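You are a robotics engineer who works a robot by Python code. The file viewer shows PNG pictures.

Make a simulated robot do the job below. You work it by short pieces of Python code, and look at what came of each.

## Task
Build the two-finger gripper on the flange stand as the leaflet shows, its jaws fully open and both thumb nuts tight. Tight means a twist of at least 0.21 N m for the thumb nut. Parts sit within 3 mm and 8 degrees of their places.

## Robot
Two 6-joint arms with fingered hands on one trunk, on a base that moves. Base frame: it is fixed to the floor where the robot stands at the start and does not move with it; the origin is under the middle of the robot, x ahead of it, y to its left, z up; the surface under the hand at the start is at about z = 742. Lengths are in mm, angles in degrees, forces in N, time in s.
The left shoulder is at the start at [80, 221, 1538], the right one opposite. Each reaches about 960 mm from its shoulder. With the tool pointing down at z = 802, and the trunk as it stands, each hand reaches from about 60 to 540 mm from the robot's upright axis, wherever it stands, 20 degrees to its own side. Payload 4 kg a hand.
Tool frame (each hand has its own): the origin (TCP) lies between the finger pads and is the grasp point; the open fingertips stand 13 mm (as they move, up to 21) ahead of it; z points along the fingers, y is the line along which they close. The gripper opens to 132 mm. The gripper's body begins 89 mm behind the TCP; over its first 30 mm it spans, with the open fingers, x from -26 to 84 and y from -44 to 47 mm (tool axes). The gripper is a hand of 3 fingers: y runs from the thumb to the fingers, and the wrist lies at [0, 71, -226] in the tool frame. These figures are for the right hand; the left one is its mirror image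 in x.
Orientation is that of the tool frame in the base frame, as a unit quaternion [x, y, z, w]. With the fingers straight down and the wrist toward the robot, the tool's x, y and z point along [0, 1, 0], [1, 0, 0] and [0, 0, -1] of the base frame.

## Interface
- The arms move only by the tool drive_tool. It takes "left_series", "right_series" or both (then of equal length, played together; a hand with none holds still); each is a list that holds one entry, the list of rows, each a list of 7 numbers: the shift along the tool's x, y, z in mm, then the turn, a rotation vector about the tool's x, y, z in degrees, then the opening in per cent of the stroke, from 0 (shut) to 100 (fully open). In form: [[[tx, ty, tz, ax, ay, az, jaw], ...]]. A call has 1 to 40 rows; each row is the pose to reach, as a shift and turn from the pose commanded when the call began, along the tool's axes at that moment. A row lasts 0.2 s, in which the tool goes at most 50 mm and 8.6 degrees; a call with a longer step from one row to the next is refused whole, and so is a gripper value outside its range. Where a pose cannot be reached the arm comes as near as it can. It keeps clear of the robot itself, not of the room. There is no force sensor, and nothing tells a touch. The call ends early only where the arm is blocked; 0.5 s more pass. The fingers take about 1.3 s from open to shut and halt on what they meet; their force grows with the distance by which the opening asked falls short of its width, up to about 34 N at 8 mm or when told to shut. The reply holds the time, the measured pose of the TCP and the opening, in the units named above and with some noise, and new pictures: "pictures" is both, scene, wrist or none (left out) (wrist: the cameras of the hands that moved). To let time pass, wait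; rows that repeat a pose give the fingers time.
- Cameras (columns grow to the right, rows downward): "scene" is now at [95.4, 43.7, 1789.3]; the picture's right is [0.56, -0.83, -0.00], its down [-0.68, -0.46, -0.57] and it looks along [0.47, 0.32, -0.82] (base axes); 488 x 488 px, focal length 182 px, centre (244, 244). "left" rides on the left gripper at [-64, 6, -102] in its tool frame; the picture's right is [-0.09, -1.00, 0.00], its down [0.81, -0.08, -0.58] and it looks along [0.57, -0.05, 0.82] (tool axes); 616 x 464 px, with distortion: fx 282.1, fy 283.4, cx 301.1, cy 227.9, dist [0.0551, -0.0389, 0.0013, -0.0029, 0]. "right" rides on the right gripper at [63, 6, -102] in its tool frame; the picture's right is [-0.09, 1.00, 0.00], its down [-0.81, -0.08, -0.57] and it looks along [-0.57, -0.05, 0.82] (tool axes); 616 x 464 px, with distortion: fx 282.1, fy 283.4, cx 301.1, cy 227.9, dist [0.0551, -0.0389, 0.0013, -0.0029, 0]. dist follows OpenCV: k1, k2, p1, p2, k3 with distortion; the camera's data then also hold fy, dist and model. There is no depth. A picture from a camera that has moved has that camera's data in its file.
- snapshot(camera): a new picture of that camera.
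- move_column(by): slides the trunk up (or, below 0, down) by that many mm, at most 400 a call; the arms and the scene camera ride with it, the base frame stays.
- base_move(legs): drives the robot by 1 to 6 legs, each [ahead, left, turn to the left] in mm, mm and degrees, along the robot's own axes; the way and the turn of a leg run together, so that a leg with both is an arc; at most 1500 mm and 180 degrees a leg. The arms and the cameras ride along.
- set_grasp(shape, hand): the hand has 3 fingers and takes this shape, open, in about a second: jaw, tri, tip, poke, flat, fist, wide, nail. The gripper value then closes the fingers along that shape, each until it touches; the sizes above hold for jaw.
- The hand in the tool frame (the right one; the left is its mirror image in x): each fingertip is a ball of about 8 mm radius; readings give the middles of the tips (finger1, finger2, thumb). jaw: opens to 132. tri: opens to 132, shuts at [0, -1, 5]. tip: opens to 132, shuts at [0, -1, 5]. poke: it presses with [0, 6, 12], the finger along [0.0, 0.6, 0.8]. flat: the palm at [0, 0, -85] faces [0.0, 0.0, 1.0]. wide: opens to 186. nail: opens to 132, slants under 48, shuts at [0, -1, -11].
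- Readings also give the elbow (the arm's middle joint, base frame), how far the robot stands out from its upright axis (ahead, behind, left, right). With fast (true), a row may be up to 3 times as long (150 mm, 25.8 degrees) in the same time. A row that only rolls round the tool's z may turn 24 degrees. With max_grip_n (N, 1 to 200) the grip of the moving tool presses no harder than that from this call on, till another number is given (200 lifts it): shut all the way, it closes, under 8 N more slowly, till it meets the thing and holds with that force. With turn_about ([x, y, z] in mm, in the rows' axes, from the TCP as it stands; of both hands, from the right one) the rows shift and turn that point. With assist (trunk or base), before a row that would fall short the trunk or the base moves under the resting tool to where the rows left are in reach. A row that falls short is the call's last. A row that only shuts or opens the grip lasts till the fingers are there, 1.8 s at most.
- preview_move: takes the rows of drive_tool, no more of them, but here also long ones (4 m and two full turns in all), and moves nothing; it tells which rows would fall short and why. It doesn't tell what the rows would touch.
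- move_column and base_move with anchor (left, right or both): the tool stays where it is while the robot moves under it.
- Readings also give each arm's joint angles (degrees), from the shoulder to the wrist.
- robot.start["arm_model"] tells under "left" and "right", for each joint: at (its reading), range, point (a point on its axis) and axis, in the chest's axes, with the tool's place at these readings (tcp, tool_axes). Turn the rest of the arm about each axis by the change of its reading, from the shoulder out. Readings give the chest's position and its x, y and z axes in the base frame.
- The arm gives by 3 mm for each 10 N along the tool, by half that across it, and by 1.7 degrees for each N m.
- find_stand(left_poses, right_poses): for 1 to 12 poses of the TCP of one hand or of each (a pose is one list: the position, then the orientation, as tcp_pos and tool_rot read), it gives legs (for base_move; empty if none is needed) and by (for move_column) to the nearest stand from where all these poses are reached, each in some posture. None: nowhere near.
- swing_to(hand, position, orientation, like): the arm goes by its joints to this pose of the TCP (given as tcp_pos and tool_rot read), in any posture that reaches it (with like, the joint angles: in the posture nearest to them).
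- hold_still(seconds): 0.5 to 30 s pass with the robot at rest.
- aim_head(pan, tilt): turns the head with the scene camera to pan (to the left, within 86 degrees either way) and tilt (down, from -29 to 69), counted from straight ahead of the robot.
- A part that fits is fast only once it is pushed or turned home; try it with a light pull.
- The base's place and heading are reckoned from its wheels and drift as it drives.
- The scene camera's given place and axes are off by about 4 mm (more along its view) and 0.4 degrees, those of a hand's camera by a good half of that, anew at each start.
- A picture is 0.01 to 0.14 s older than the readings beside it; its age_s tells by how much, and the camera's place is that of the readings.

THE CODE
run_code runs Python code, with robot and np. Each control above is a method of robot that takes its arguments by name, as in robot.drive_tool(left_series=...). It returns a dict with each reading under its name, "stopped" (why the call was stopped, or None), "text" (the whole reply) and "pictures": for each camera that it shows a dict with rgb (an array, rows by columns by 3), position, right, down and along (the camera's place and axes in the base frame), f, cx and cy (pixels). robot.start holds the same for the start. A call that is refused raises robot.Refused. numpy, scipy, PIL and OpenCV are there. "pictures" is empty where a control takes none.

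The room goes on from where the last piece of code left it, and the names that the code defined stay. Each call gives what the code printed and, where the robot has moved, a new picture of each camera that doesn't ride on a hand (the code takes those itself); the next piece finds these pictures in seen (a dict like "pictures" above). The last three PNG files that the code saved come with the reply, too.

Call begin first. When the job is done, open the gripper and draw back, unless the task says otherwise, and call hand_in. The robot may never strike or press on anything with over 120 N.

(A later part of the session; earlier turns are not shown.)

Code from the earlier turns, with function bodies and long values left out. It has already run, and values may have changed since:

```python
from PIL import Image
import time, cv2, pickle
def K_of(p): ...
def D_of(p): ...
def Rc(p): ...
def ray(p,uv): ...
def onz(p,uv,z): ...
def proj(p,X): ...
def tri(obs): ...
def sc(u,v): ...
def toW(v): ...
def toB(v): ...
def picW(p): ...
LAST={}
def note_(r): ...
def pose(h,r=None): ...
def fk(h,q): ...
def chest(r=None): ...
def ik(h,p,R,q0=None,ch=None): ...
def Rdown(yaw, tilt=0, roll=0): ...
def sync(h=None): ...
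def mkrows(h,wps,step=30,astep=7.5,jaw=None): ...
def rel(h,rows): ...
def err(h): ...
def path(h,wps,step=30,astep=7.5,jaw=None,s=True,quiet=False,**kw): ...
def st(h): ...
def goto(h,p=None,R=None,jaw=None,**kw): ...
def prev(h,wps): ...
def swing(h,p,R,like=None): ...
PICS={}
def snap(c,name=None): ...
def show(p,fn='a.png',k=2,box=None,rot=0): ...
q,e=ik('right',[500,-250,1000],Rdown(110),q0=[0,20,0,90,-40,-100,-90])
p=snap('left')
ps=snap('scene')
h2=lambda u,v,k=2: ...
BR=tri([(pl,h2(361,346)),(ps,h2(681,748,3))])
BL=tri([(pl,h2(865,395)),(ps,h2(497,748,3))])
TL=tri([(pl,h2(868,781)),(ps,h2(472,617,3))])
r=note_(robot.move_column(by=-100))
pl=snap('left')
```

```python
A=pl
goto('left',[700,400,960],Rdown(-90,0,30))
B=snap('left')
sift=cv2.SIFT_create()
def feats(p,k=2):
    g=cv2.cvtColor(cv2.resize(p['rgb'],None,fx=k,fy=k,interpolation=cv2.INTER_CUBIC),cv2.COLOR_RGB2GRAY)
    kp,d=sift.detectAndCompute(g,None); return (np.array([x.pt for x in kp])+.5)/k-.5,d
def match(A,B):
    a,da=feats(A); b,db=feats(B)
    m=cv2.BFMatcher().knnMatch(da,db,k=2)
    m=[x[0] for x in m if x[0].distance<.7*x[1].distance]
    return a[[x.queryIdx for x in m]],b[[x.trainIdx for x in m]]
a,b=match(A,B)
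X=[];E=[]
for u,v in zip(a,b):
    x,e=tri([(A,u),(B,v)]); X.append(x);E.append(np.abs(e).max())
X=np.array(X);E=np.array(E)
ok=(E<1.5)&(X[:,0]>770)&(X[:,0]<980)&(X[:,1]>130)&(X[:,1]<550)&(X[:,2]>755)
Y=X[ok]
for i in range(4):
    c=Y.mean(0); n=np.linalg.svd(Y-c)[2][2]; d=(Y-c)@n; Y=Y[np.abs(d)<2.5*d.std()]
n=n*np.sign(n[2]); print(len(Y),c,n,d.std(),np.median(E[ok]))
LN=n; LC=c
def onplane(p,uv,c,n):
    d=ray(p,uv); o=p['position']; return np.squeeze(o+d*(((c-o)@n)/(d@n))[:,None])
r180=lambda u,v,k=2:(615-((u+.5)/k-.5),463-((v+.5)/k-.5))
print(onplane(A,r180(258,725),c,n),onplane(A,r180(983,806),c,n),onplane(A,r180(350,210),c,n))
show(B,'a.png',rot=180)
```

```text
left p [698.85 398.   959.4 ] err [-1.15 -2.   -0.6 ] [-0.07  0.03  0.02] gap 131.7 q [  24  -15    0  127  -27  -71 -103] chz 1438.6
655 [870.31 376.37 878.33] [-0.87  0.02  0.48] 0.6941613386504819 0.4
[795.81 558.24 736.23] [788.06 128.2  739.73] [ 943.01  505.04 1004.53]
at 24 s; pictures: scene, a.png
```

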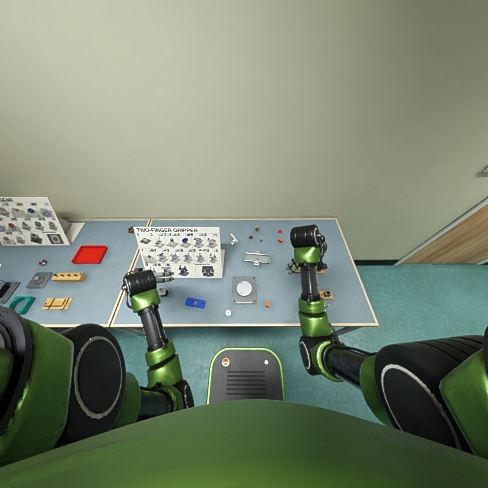

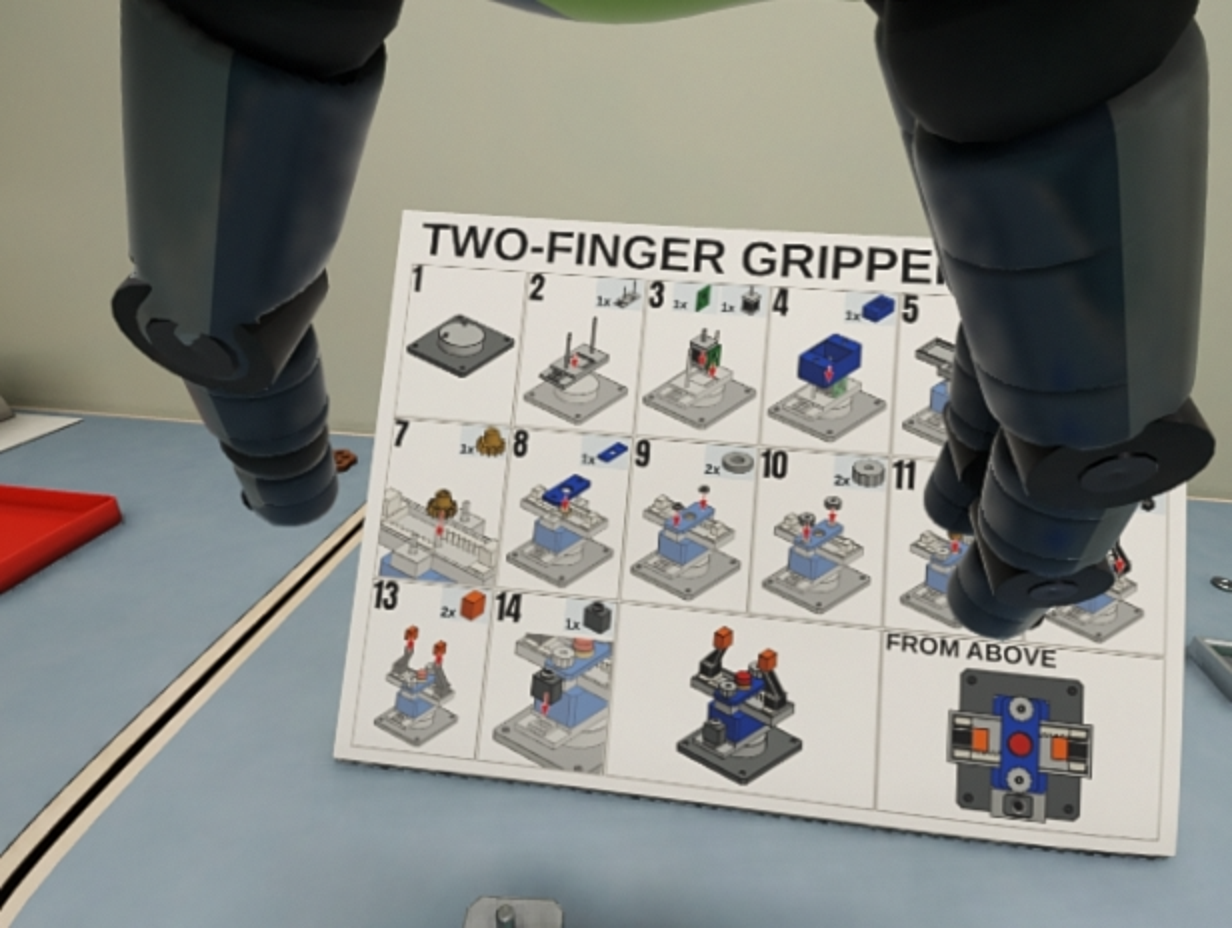

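```python
Ls=np.cross([0,0,1.],LN); Ls/=np.linalg.norm(Ls); 
if Ls[1]>0: Ls=-Ls
Lt=np.cross(Ls,LN); 
if Lt[2]>0: Lt=-Lt
LO=onplane(B,r180(403,210),LC,LN)
def lst(X): return np.array([(X-LO)@Ls,(X-LO)@Lt])
for uv in [(412,264),(393,418),(373,578),(352,745),(1157,840),(606,775),(876,806),(520,272)]: print(uv,lst(onplane(B,r180(*uv),LC,LN)))
def rect(p,O,ex,ey,x0,x1,y0,y1,k=6,interp=cv2.INTER_CUBIC):
    xs=x0+(np.arange(int((x1-x0)*k))+.5)/k; ys=y0+(np.arange(int((y1-y0)*k))+.5)/k
    gx,gy=np.meshgrid(xs,ys); X=np.array(O,float)+gx[...,None]*np.array(ex,float)+gy[...,None]*np.array(ey,float)
    uv=proj(p,X.reshape(-1,3)).reshape(len(ys),len(xs),2).astype(np.float32)
    return cv2.remap(p['rgb'],uv[...,0],uv[...,1],interp)
def avgsnap(c,n=4,name=None):
    ps_=[snap(c) for i in range(n)]; p=dict(ps_[-1]); p['rgb']=np.mean([q['rgb'] for q in ps_],0).round().astype(np.uint8)
    if name: PICS[name]=p
    return p
def leafview(s,t,roll=52,d=34):
    P=LO+Ls*s+Lt*(t-28)+LN*d
    goto('left',P,Rdown(-90,0,roll),quiet=True); note_(robot.hold_still(seconds=0.5))
    print(pose('left')[0],(pose('left')[0]-LC)@LN,LAST['left_elbow'][2])
    return avgsnap('left')
goto('left',LO+Ls*80+Lt*50+LN*80,Rdown(-90,0,52))
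LV={}
for i,s in enumerate([80,215,350]):
    LV[(0,i)]=leafview(s,80)
    Image.fromarray(rect(LV[(0,i)],LO,Ls,Lt,s-72,s+72,33,130,k=10)).save('abc'[i]+'.png')
```

```text
(412, 264) [ 8.85 31.16]
(393, 418) [  7.94 120.44]
(373, 578) [  7.55 210.31]
(352, 745) [  7.47 299.85]
(1157, 840) [420.25 297.73]
(606, 775) [146.79 299.18]
(876, 806) [284.41 296.71]
(520, 272) [72.21 31.44]
left p [ 847.94  477.74 1000.5 ] err [-0.24  2.99  0.86] [-0.07  0.1  -0.36] gap 131.7 q [ 30   1   0 108 -19 -50 -96] chz 1438.1
[888.5  473.72 976.  ] 33.263468850508744 1068.6
[881.27 338.72 974.5 ] 36.20163701365339 1059.5
[881.94 202.79 975.9 ] 33.617508386736255 1061.6
at 31 s; pictures: scene, a.png, b.png, c.png
```

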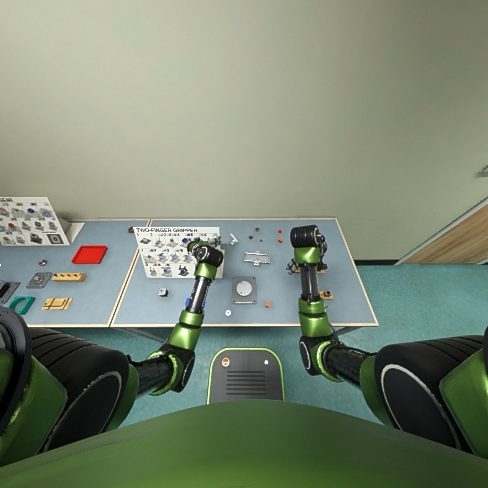

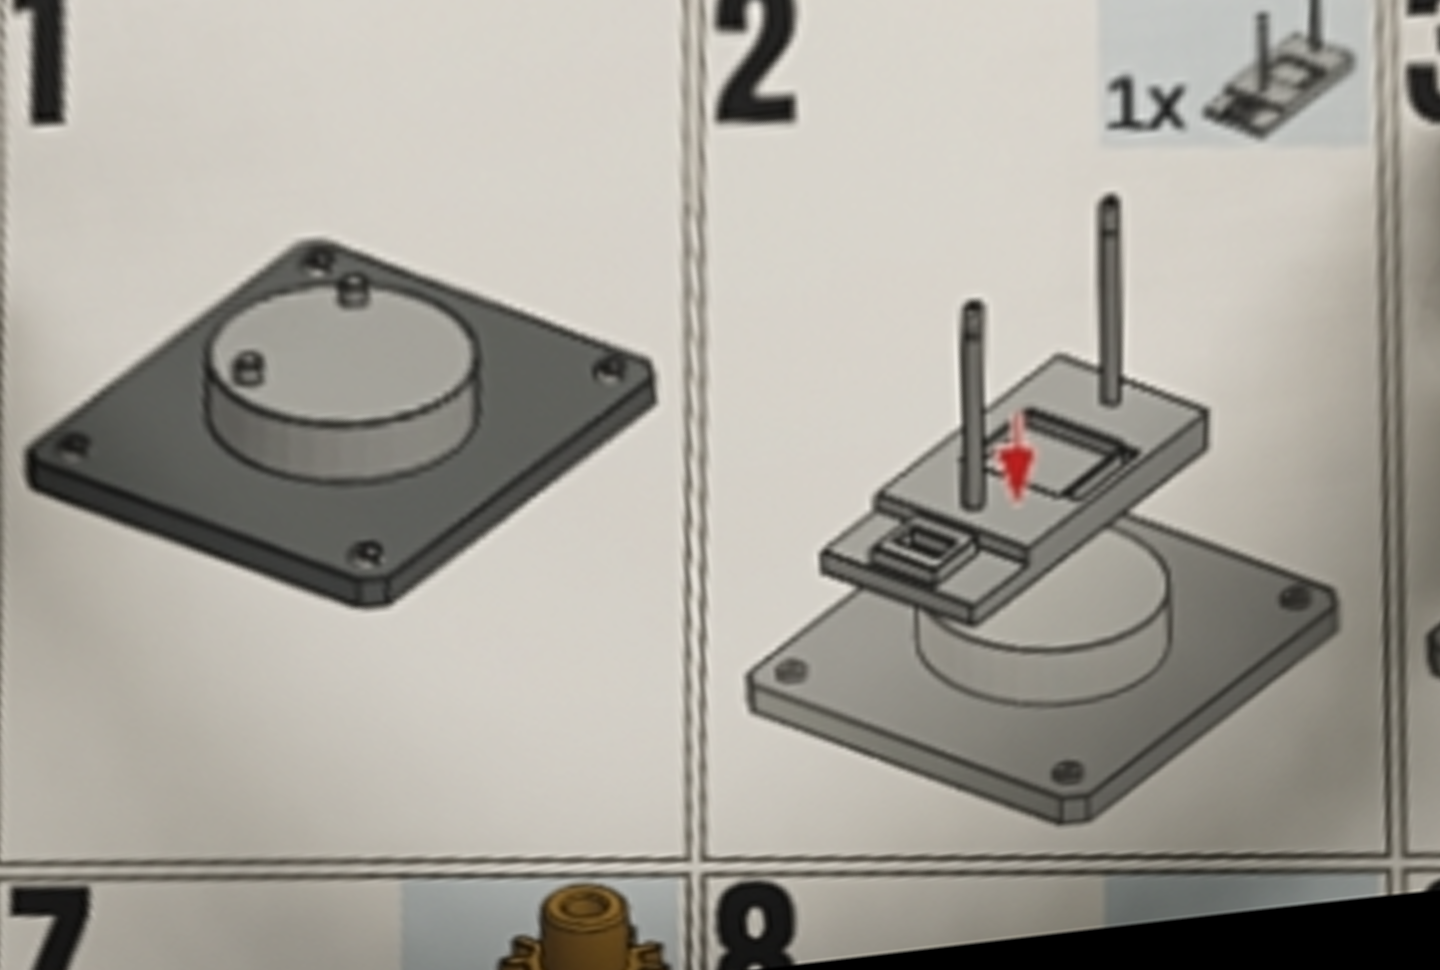

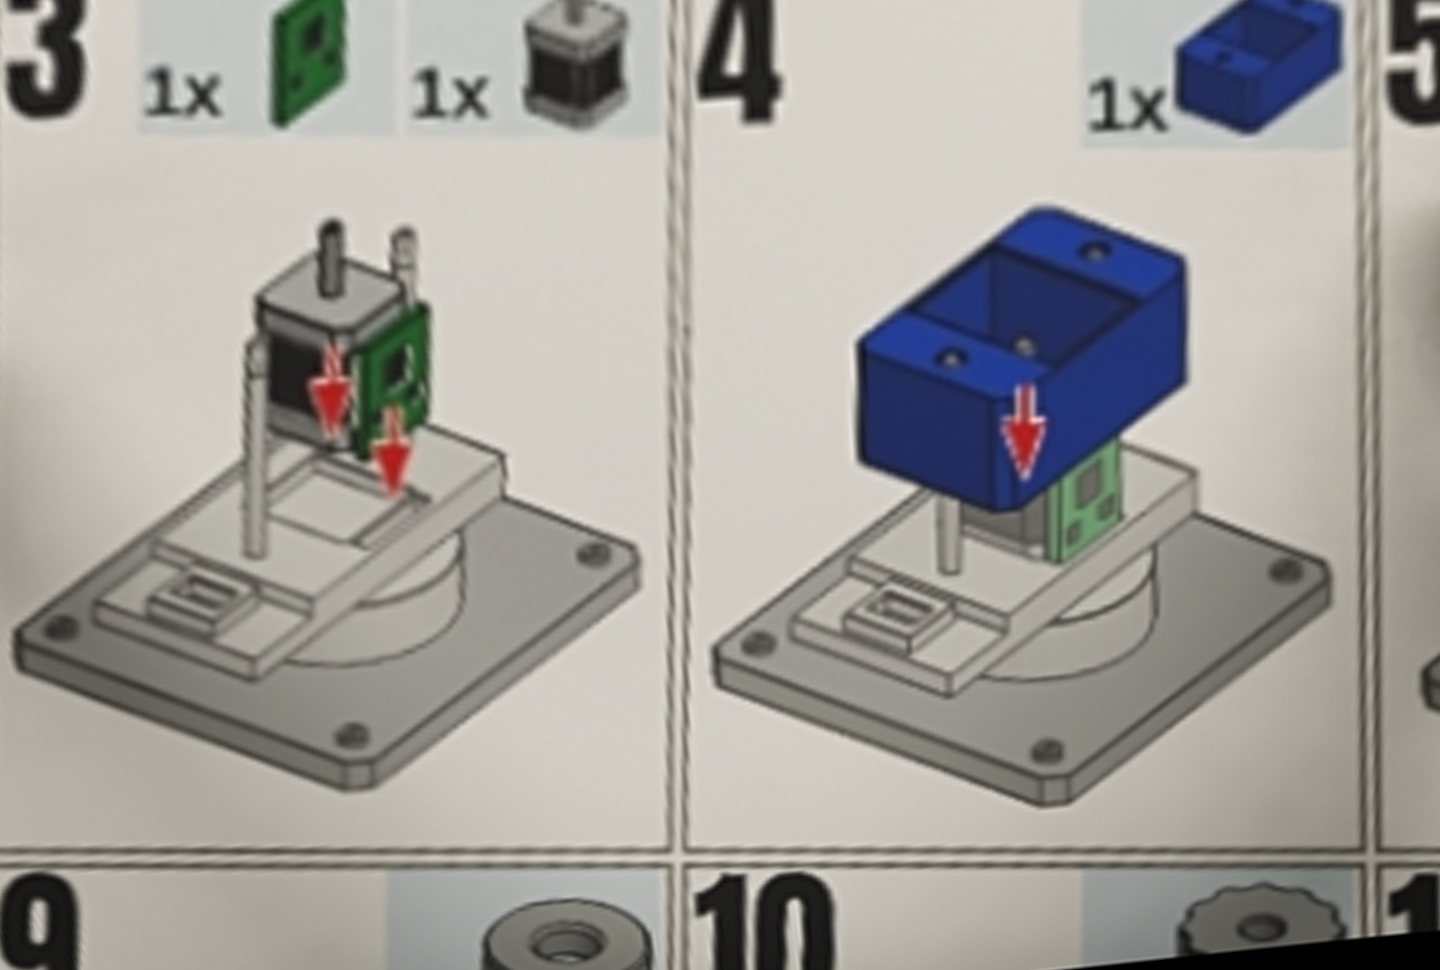

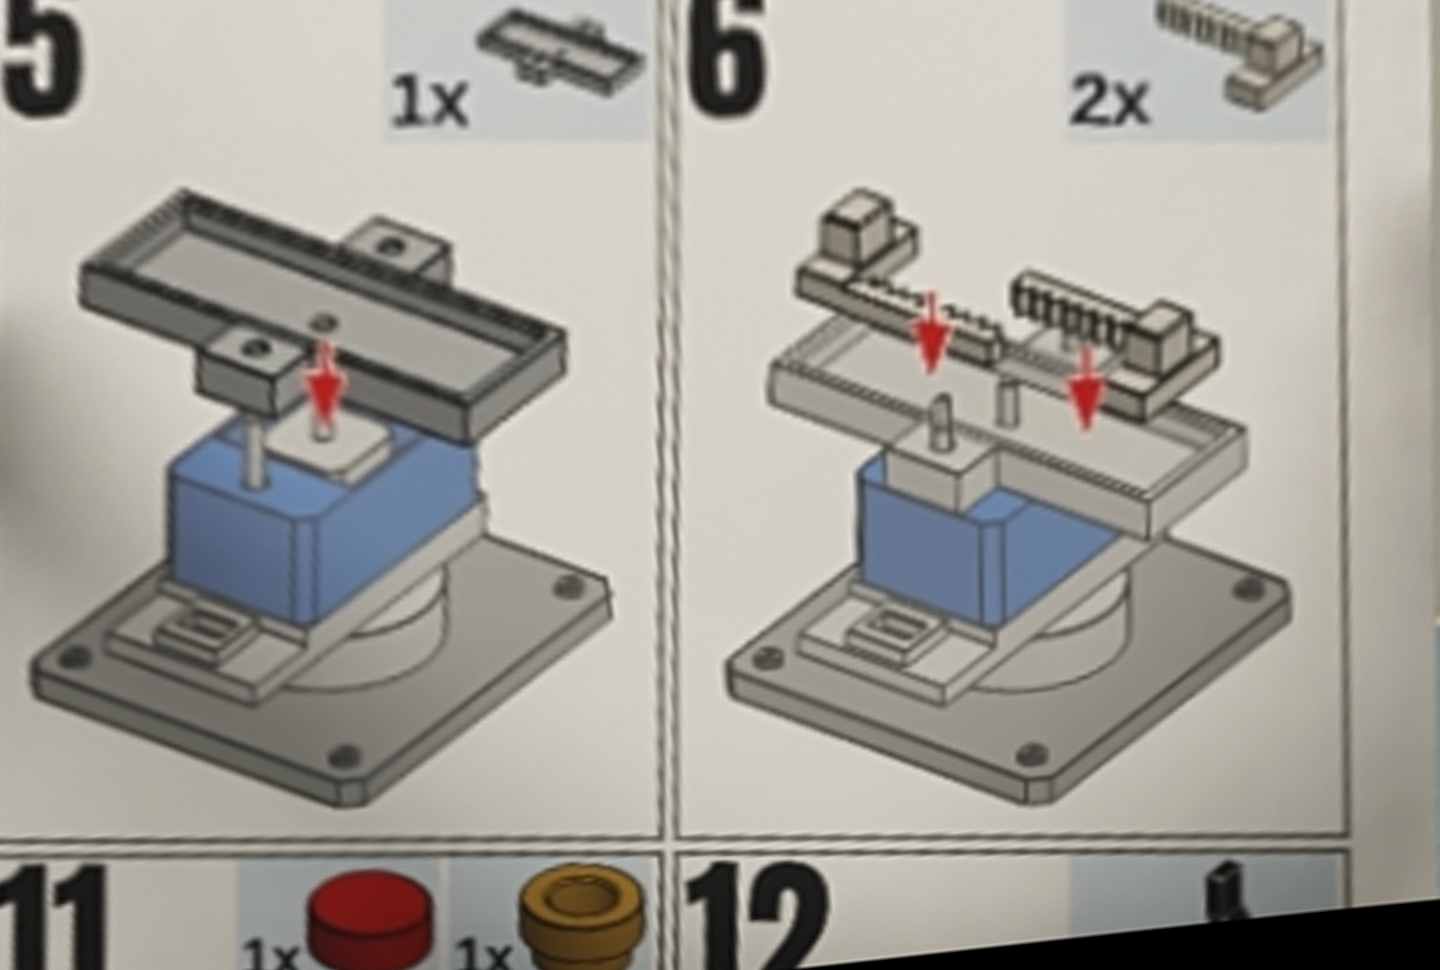

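```python
for i,s in list(enumerate([80,215,350]))[::-1]:
    LV[(1,i)]=leafview(s,170)
    Image.fromarray(rect(LV[(1,i)],LO,Ls,Lt,s-72,s+72,116,213,k=10)).save('abc'[i]+'.png')
```

```text
[837.13 205.44 896.5 ] 34.44664534639523 1064.4
[843.41 339.71 896.3 ] 31.509396707609866 1060.6
[842.55 475.28 899.3 ] 36.38001448316781 1062.7
at 37 s; pictures: scene, c.png, b.png, a.png
```

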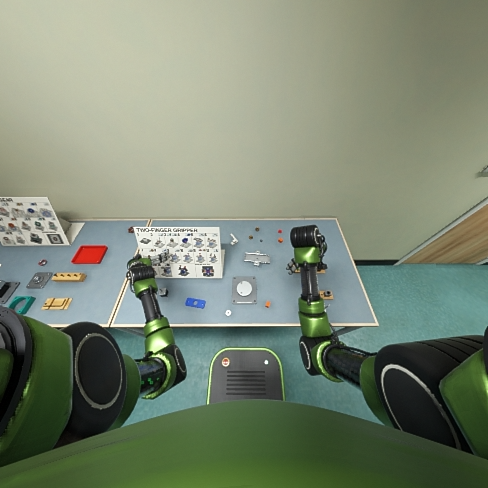

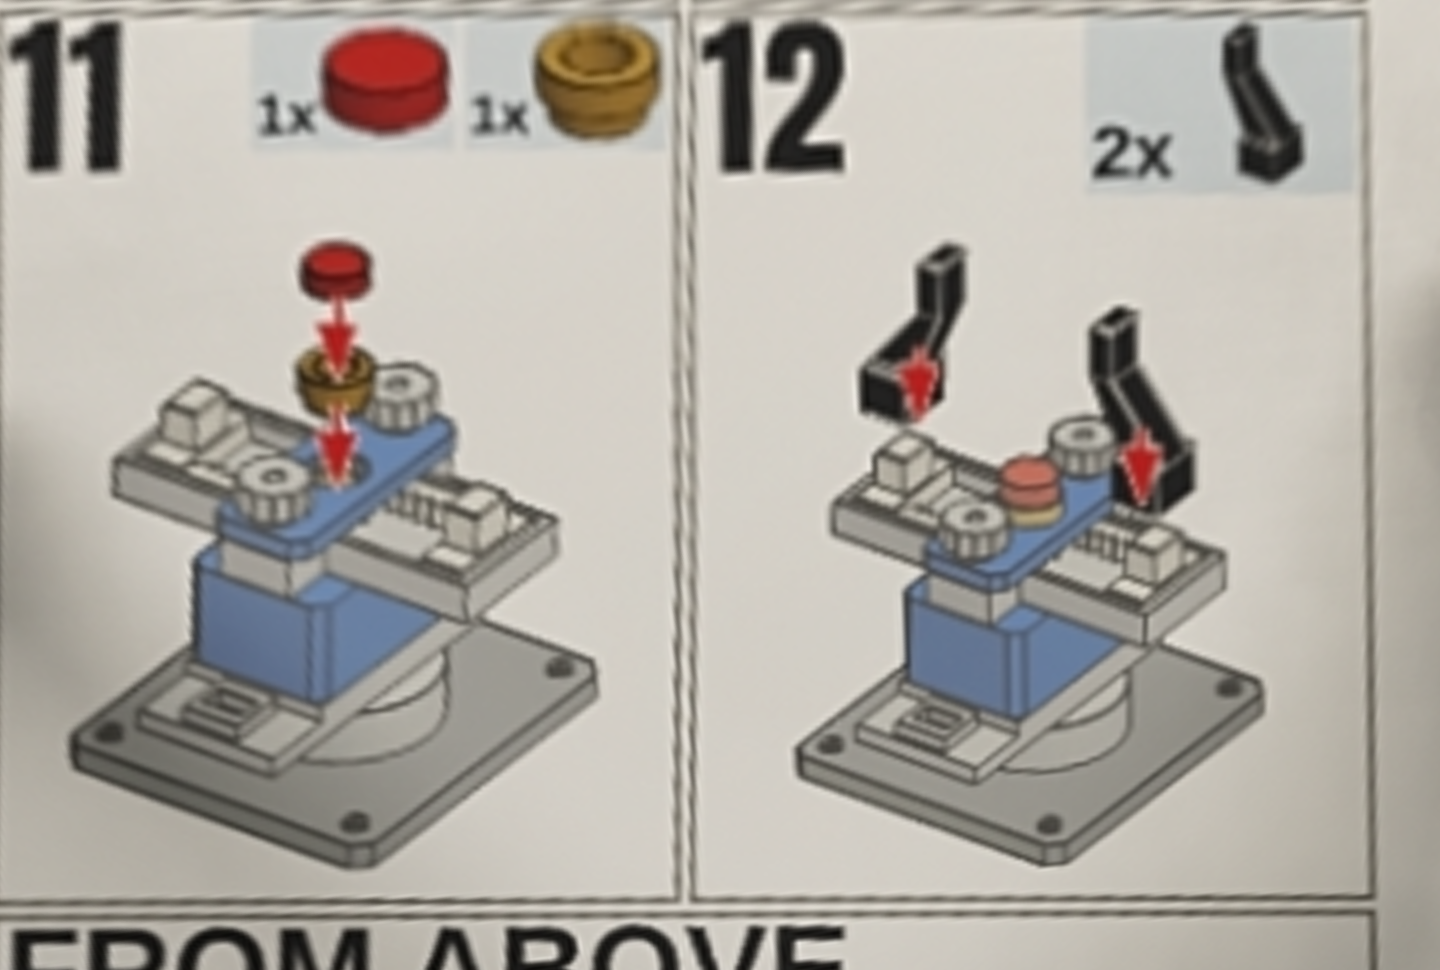

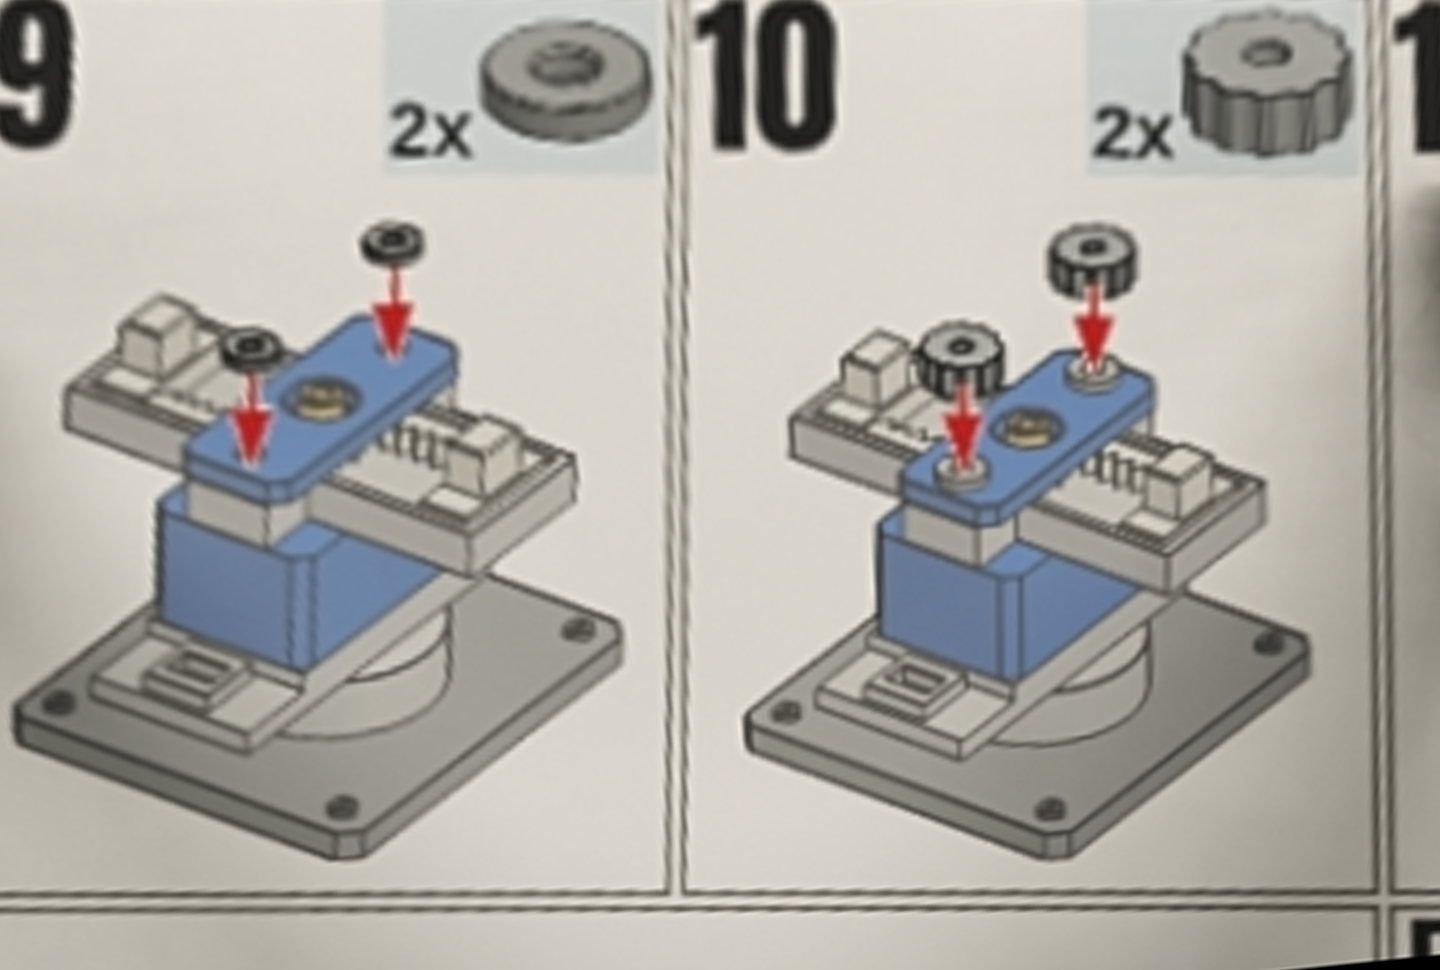

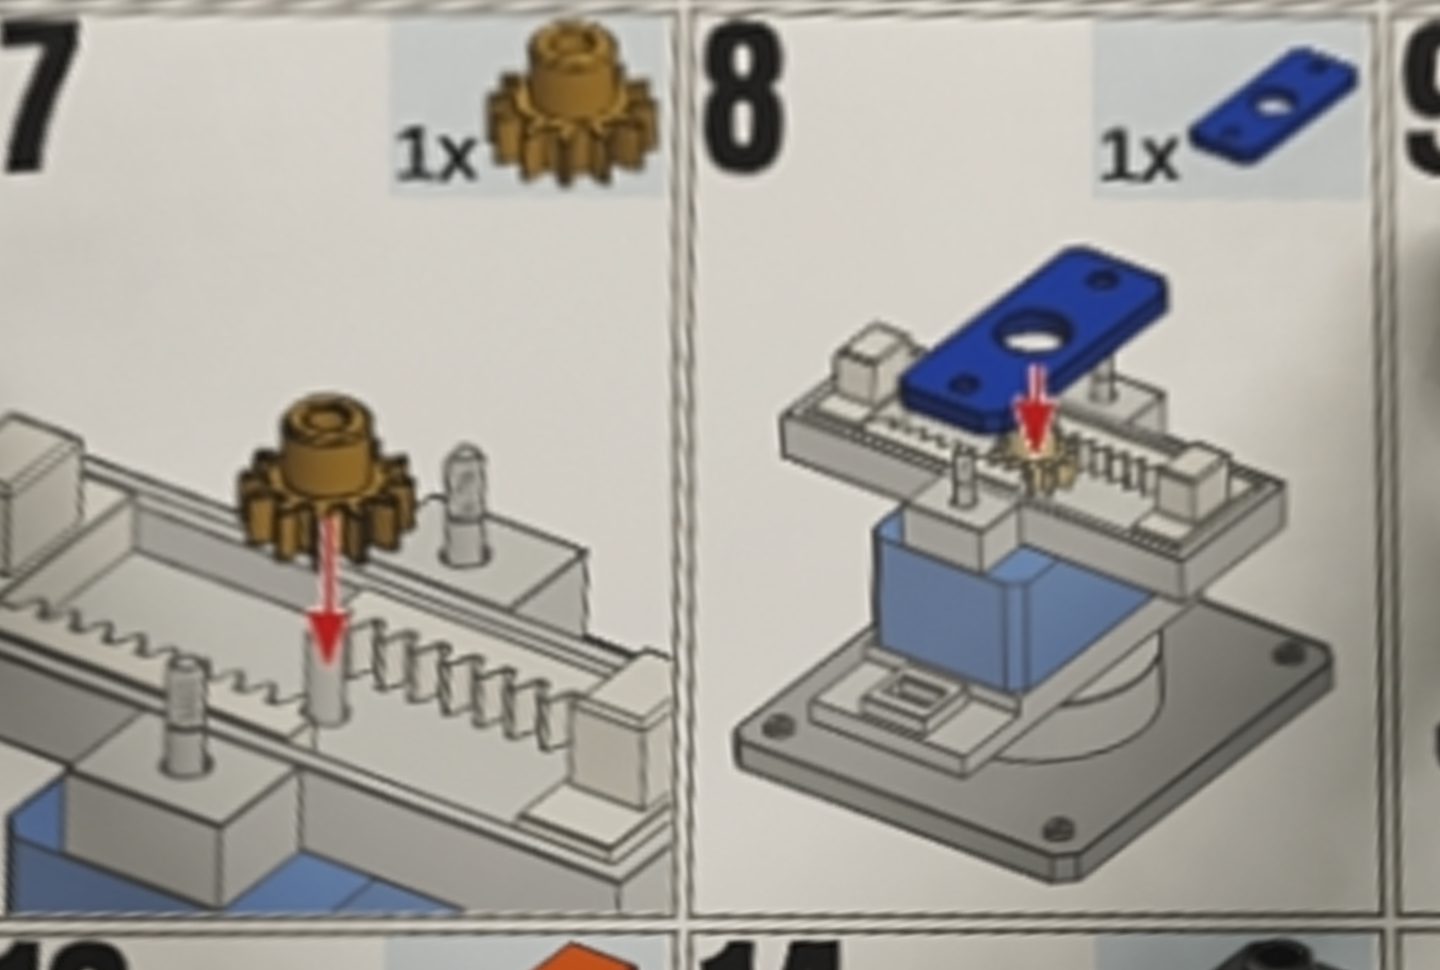

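```python
for i,s in list(enumerate([80,215,350])):
    LV[(2,i)]=leafview(s,258,roll=38,d=36)
    Image.fromarray(rect(LV[(2,i)],LO,Ls,Lt,s-72,s+72,205,302,k=10)).save('abc'[i]+'.png')
goto('left',[720,250,950],Rdown(-90))
```

```text
[798.71 478.88 819.7 ] 36.28833141076184 1063.4
[797.73 337.72 819.2 ] 34.12708719926013 1065.8
[792.88 205.07 820.9 ] 36.57329647794974 1064.7
left p [720.43 250.28 950.8 ] err [0.43 0.28 0.8 ] [0.03 0.11 0.02] gap 131.7 q [  -6    3    0  112  -44 -113 -102] chz 1438.6
at 45 s; pictures: scene, a.png, b.png, c.png
```

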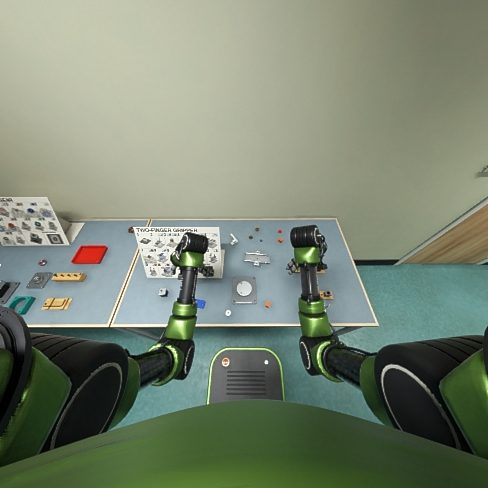

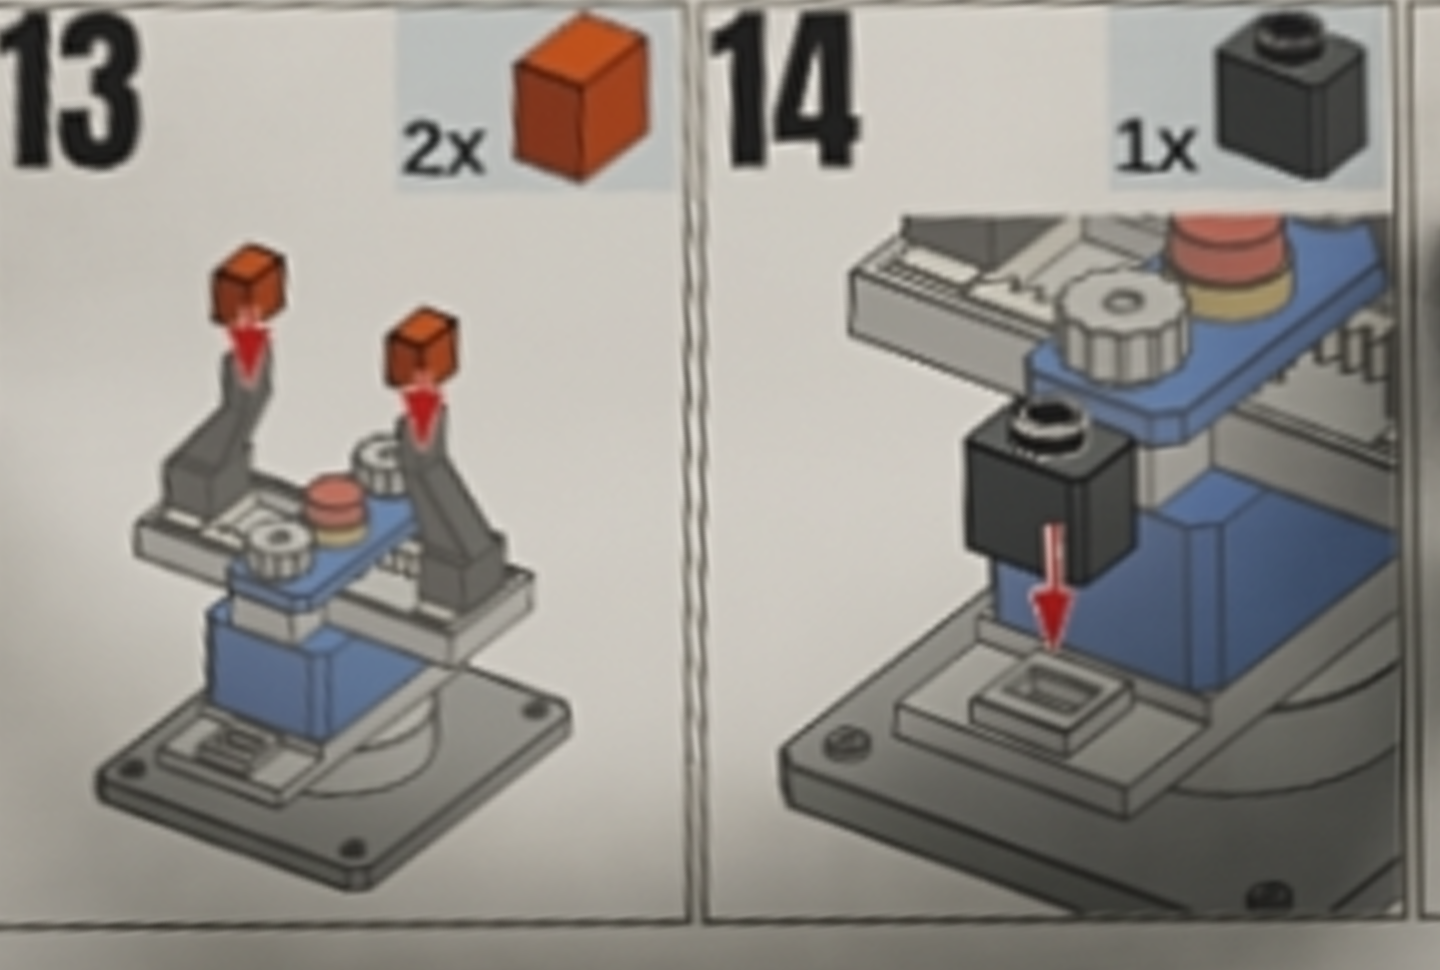

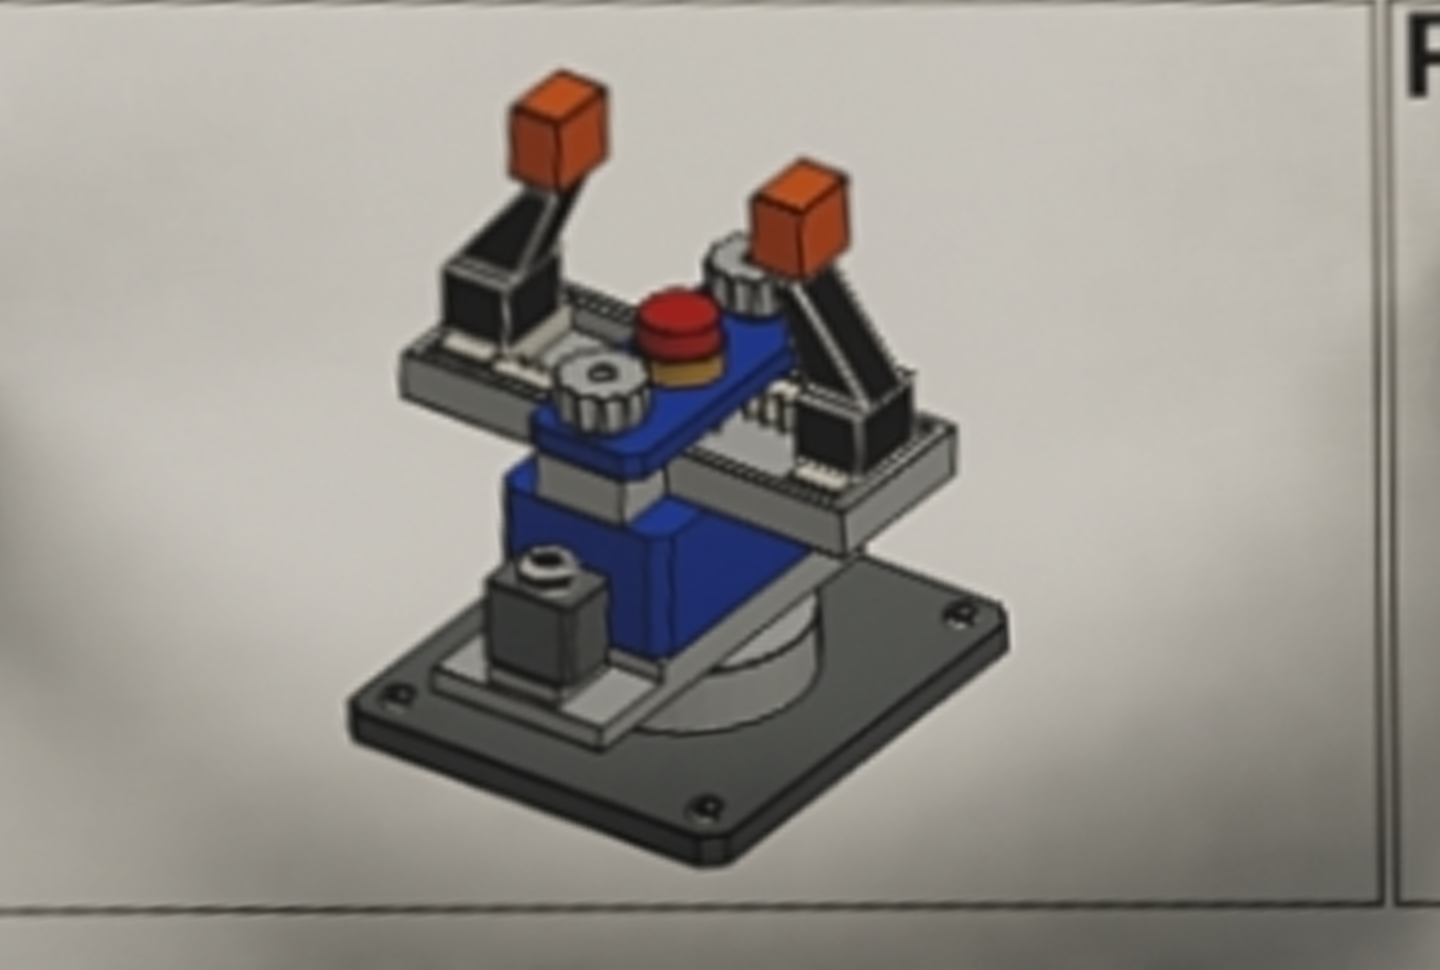

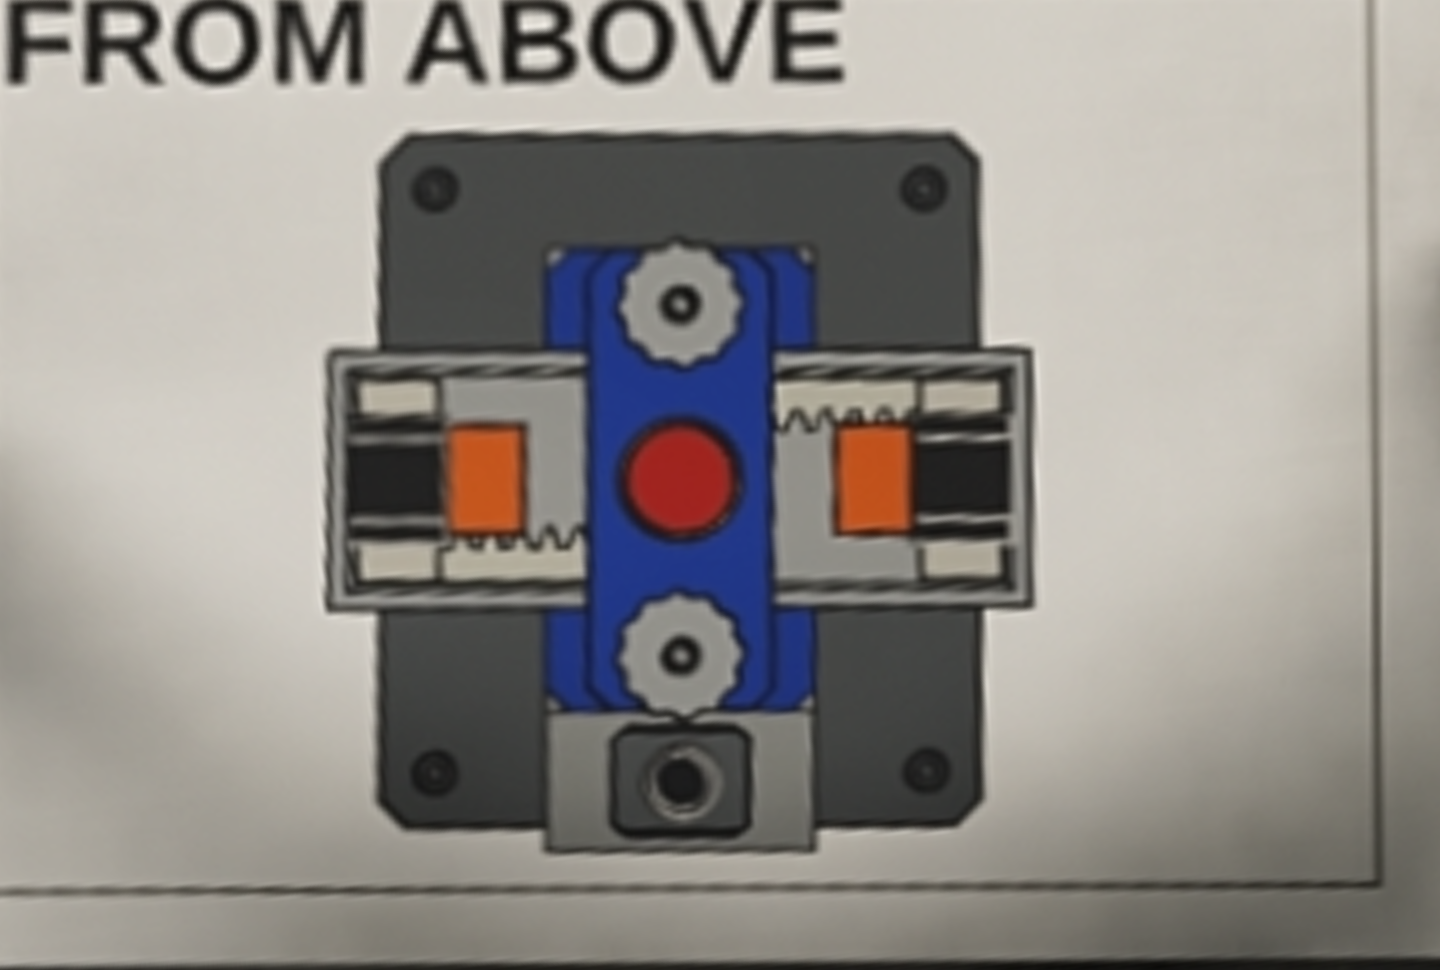

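```python
q,e=ik('left',[680,250,950],Rdown(100,0,0),q0=[0,10,0,100,40,-100,100]); print(q,e)
goto('left',[680,250,980],Rdown(-90))
swing('left',[680,250,950],Rdown(110),like=q)
goto('left',[680,250,950],Rdown(120,0,25))
A=snap('left'); show(A,'a.png',rot=180)
goto('left',[680,350,950],Rdown(130,0,25))
B=snap('left'); show(B,'b.png',rot=180)
```

```text
[  17.37   -2.36    0.    117.71   44.22 -113.61  102.  ] 7.960512543142058e-13
left p [698.07 250.61 965.8 ] err [ 18.07   0.61 -14.2 ] [0.06 0.22 0.02] gap 131.7 q [  -6    1    0  118  -45 -115 -105] chz 1438.3
left p [680.75 248.72 950.1 ] err [ 0.75 -1.28  0.1 ] [-0.11  0.12 -0.1 ] gap 131.7 q [  17   -5    0  120   42 -108  110] chz 1438.8
left p [680.05 251.02 947.7 ] err [ 0.05  1.02 -2.3 ] [ 0.12 -0.43  0.61] gap 131.7 q [  20    6    0  105   50 -115  130] chz 1438.8
left p [680.36 250.97 947.4 ] err [  0.36 -99.03  -2.6 ] [ 0.15 -0.42 -9.39] gap 131.7 q [  20    6    0  105   50 -115  130] chz 1438.8
at 52 s; pictures: scene, a.png, b.png
```

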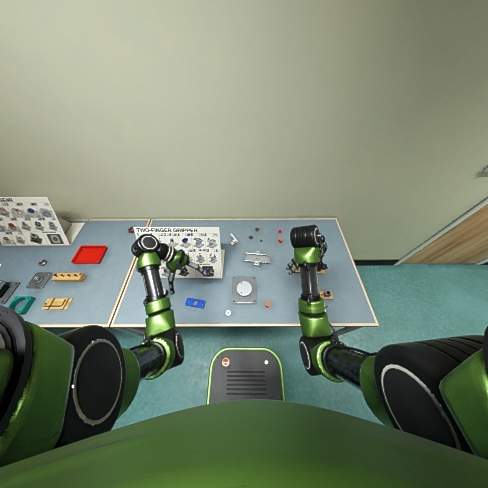

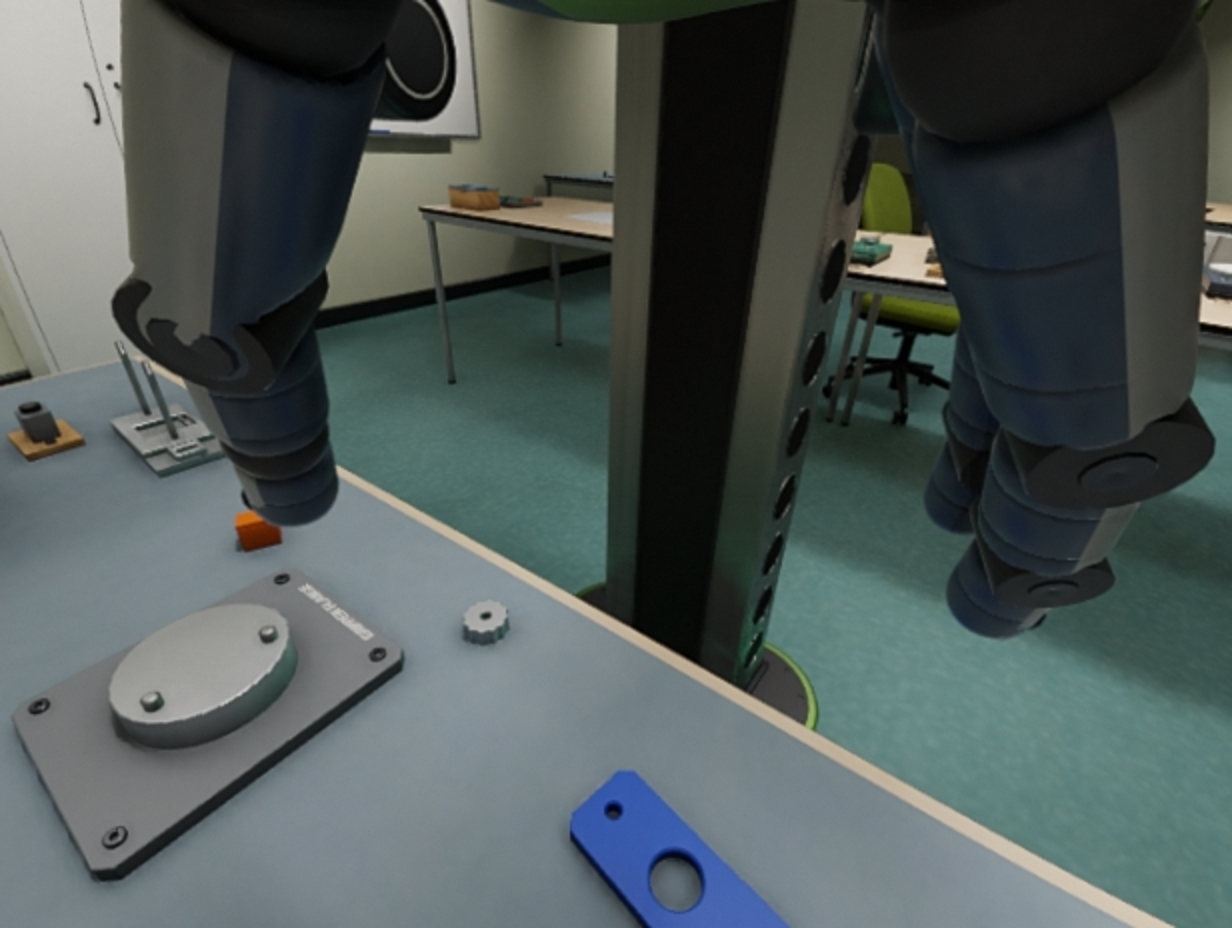

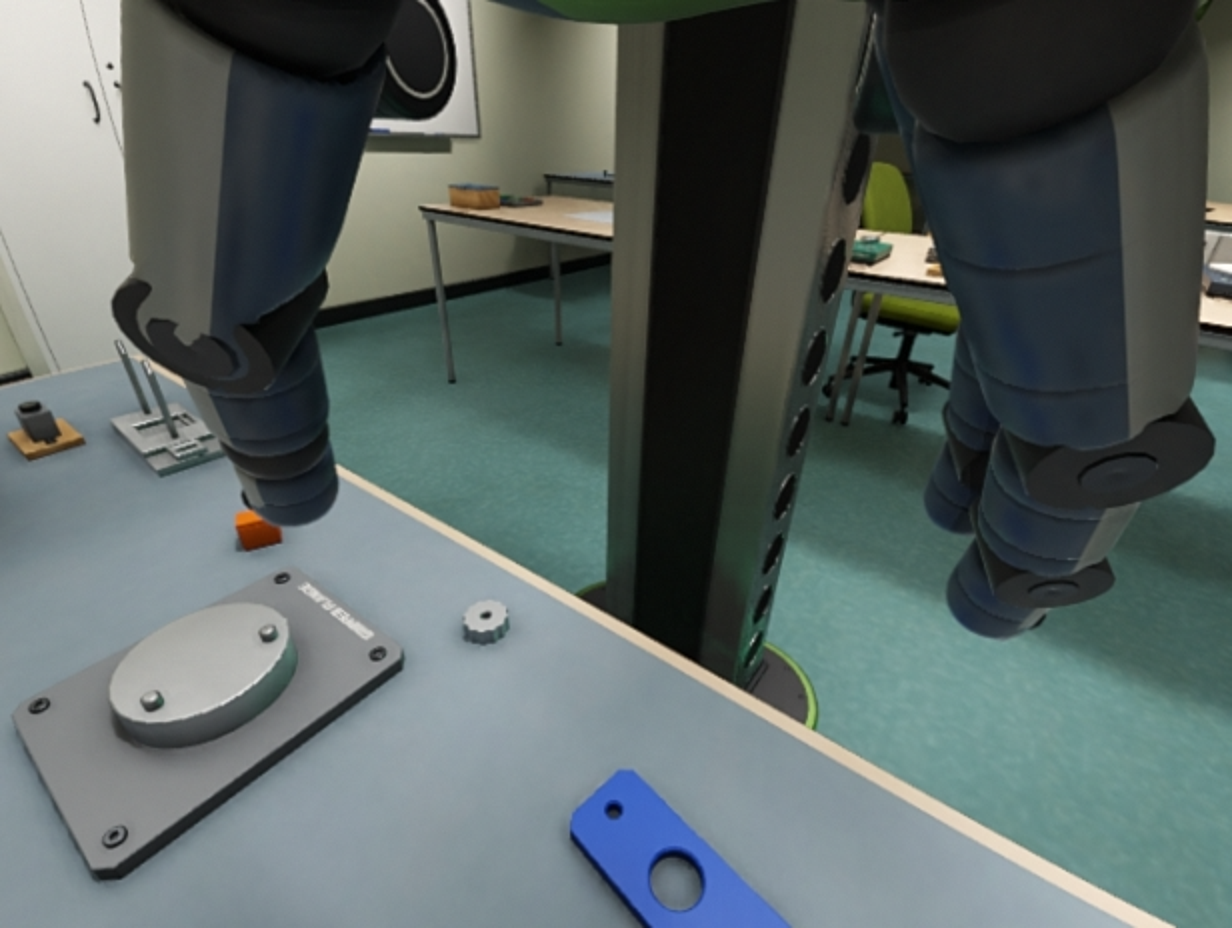

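```python
print(LAST['text']); print(LAST.keys())
for uv in [(611,300),(648,300),(750,300),(792,300),(836,300)]:
    d=ray(A,r180(*uv))[0]; o=A['position']; print(uv,o,d,[ (o+d*(u-o[0])/d[0])[1].round() for u in (100,150,200,250,300)])
print(toW([223.6,117,0]))
```

```text
time: 51.9
left_tcp_pos: [482.9, 541.0, 947.4]
left_tool_rot: [-0.478, 0.852, -0.105, -0.185]
left_finger_gap: 131.7
left_shape: jaw
left_fingertips: [[-11.9, 74.2, 5.0], [11.7, 73.3, 4.5], [-0.6, -75.1, 4.6]]
left_joint angles: [20.0, 5.9, 0.0, 104.7, 49.9, -115.1, 130.3]
left_elbow: [242.0, 412.7, 1071.9]
left hand out of reach, approached as far as the arm can: row 1 (row 1: joint 5 at its end (1 is at the shoulder); short by 26.0 mm and 2.0 degrees)
right_tcp_pos: [764.6, 124.7, 1001.4]
right_tool_rot: [-0.405, 0.914, 0.002, -0.001]
right_finger_gap: 131.9
right_shape: jaw
right_fingertips: [[12.0, 74.7, 4.7], [-12.1, 74.3, 4.5], [0.1, -74.9, 3.5]]
right_joint angles: [-6.0, 4.9, 0.0, 119.0, -40.7, -107.3, -122.4]
right_elbow: [457.7, 1.5, 1068.3]
left joints allow a turn about the tool's z of: [0.0, -50.0]
trunk travel left (down, up): [-691.0, 149.0]
robot x, y, heading: [223.6, 117.0, 27.9]
stands out: [538.0, 290.0, 421.0, 332.0]
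chest position: [227.6, 122.4, 1438.8]
chest axes: [[0.8849, 0.4658, -0.0021], [-0.4658, 0.8849, -0.0003], [0.0017, 0.0012, 1.0]]
head pan, tilt: [0.1, 55.0]
dict_keys(['stopped', 'text', 'time', 'left_tcp_pos', 'left_tool_rot', 'left_finger_gap', 'left_shape', 'left_fingertips', 'left_joint angles', 'left_elbow', 'left hand out of reach, approached as far as the arm can', 'right_tcp_pos', 'right_tool_rot', 'right_finger_gap', 'right_shape', 'right_fingertips', 'right_joint angles', 'right_elbow', "left joints allow a turn about the tool's z of", 'trunk travel left (down, up)', 'robot x, y, heading', 'stands out', 'chest position', 'chest axes', 'head pan, tilt'])
(611, 300) [ 762.88  307.32 1013.2 ] [-0.78 -0.58 -0.24] [np.float64(-185.0), np.float64(-148.0), np.float64(-111.0), np.float64(-74.0), np.float64(-36.0)]
(648, 300) [ 762.88  307.32 1013.2 ] [-0.82 -0.53 -0.24] [np.float64(-122.0), np.float64(-89.0), np.float64(-57.0), np.float64(-25.0), np.float64(8.0)]
(750, 300) [ 762.88  307.32 1013.2 ] [-0.9  -0.38 -0.23] [np.float64(26.0), np.float64(47.0), np.float64(68.0), np.float64(90.0), np.float64(111.0)]
(792, 300) [ 762.88  307.32 1013.2 ] [-0.92 -0.32 -0.22] [np.float64(78.0), np.float64(95.0), np.float64(112.0), np.float64(130.0), np.float64(147.0)]
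(836, 300) [ 762.88  307.32 1013.2 ] [-0.94 -0.26 -0.21] [np.float64(127.0), np.float64(140.0), np.float64(154.0), np.float64(168.0), np.float64(181.0)]
[252.36  -1.67   0.  ]
at 52 s; pictures: none, as the robot has not moved
```

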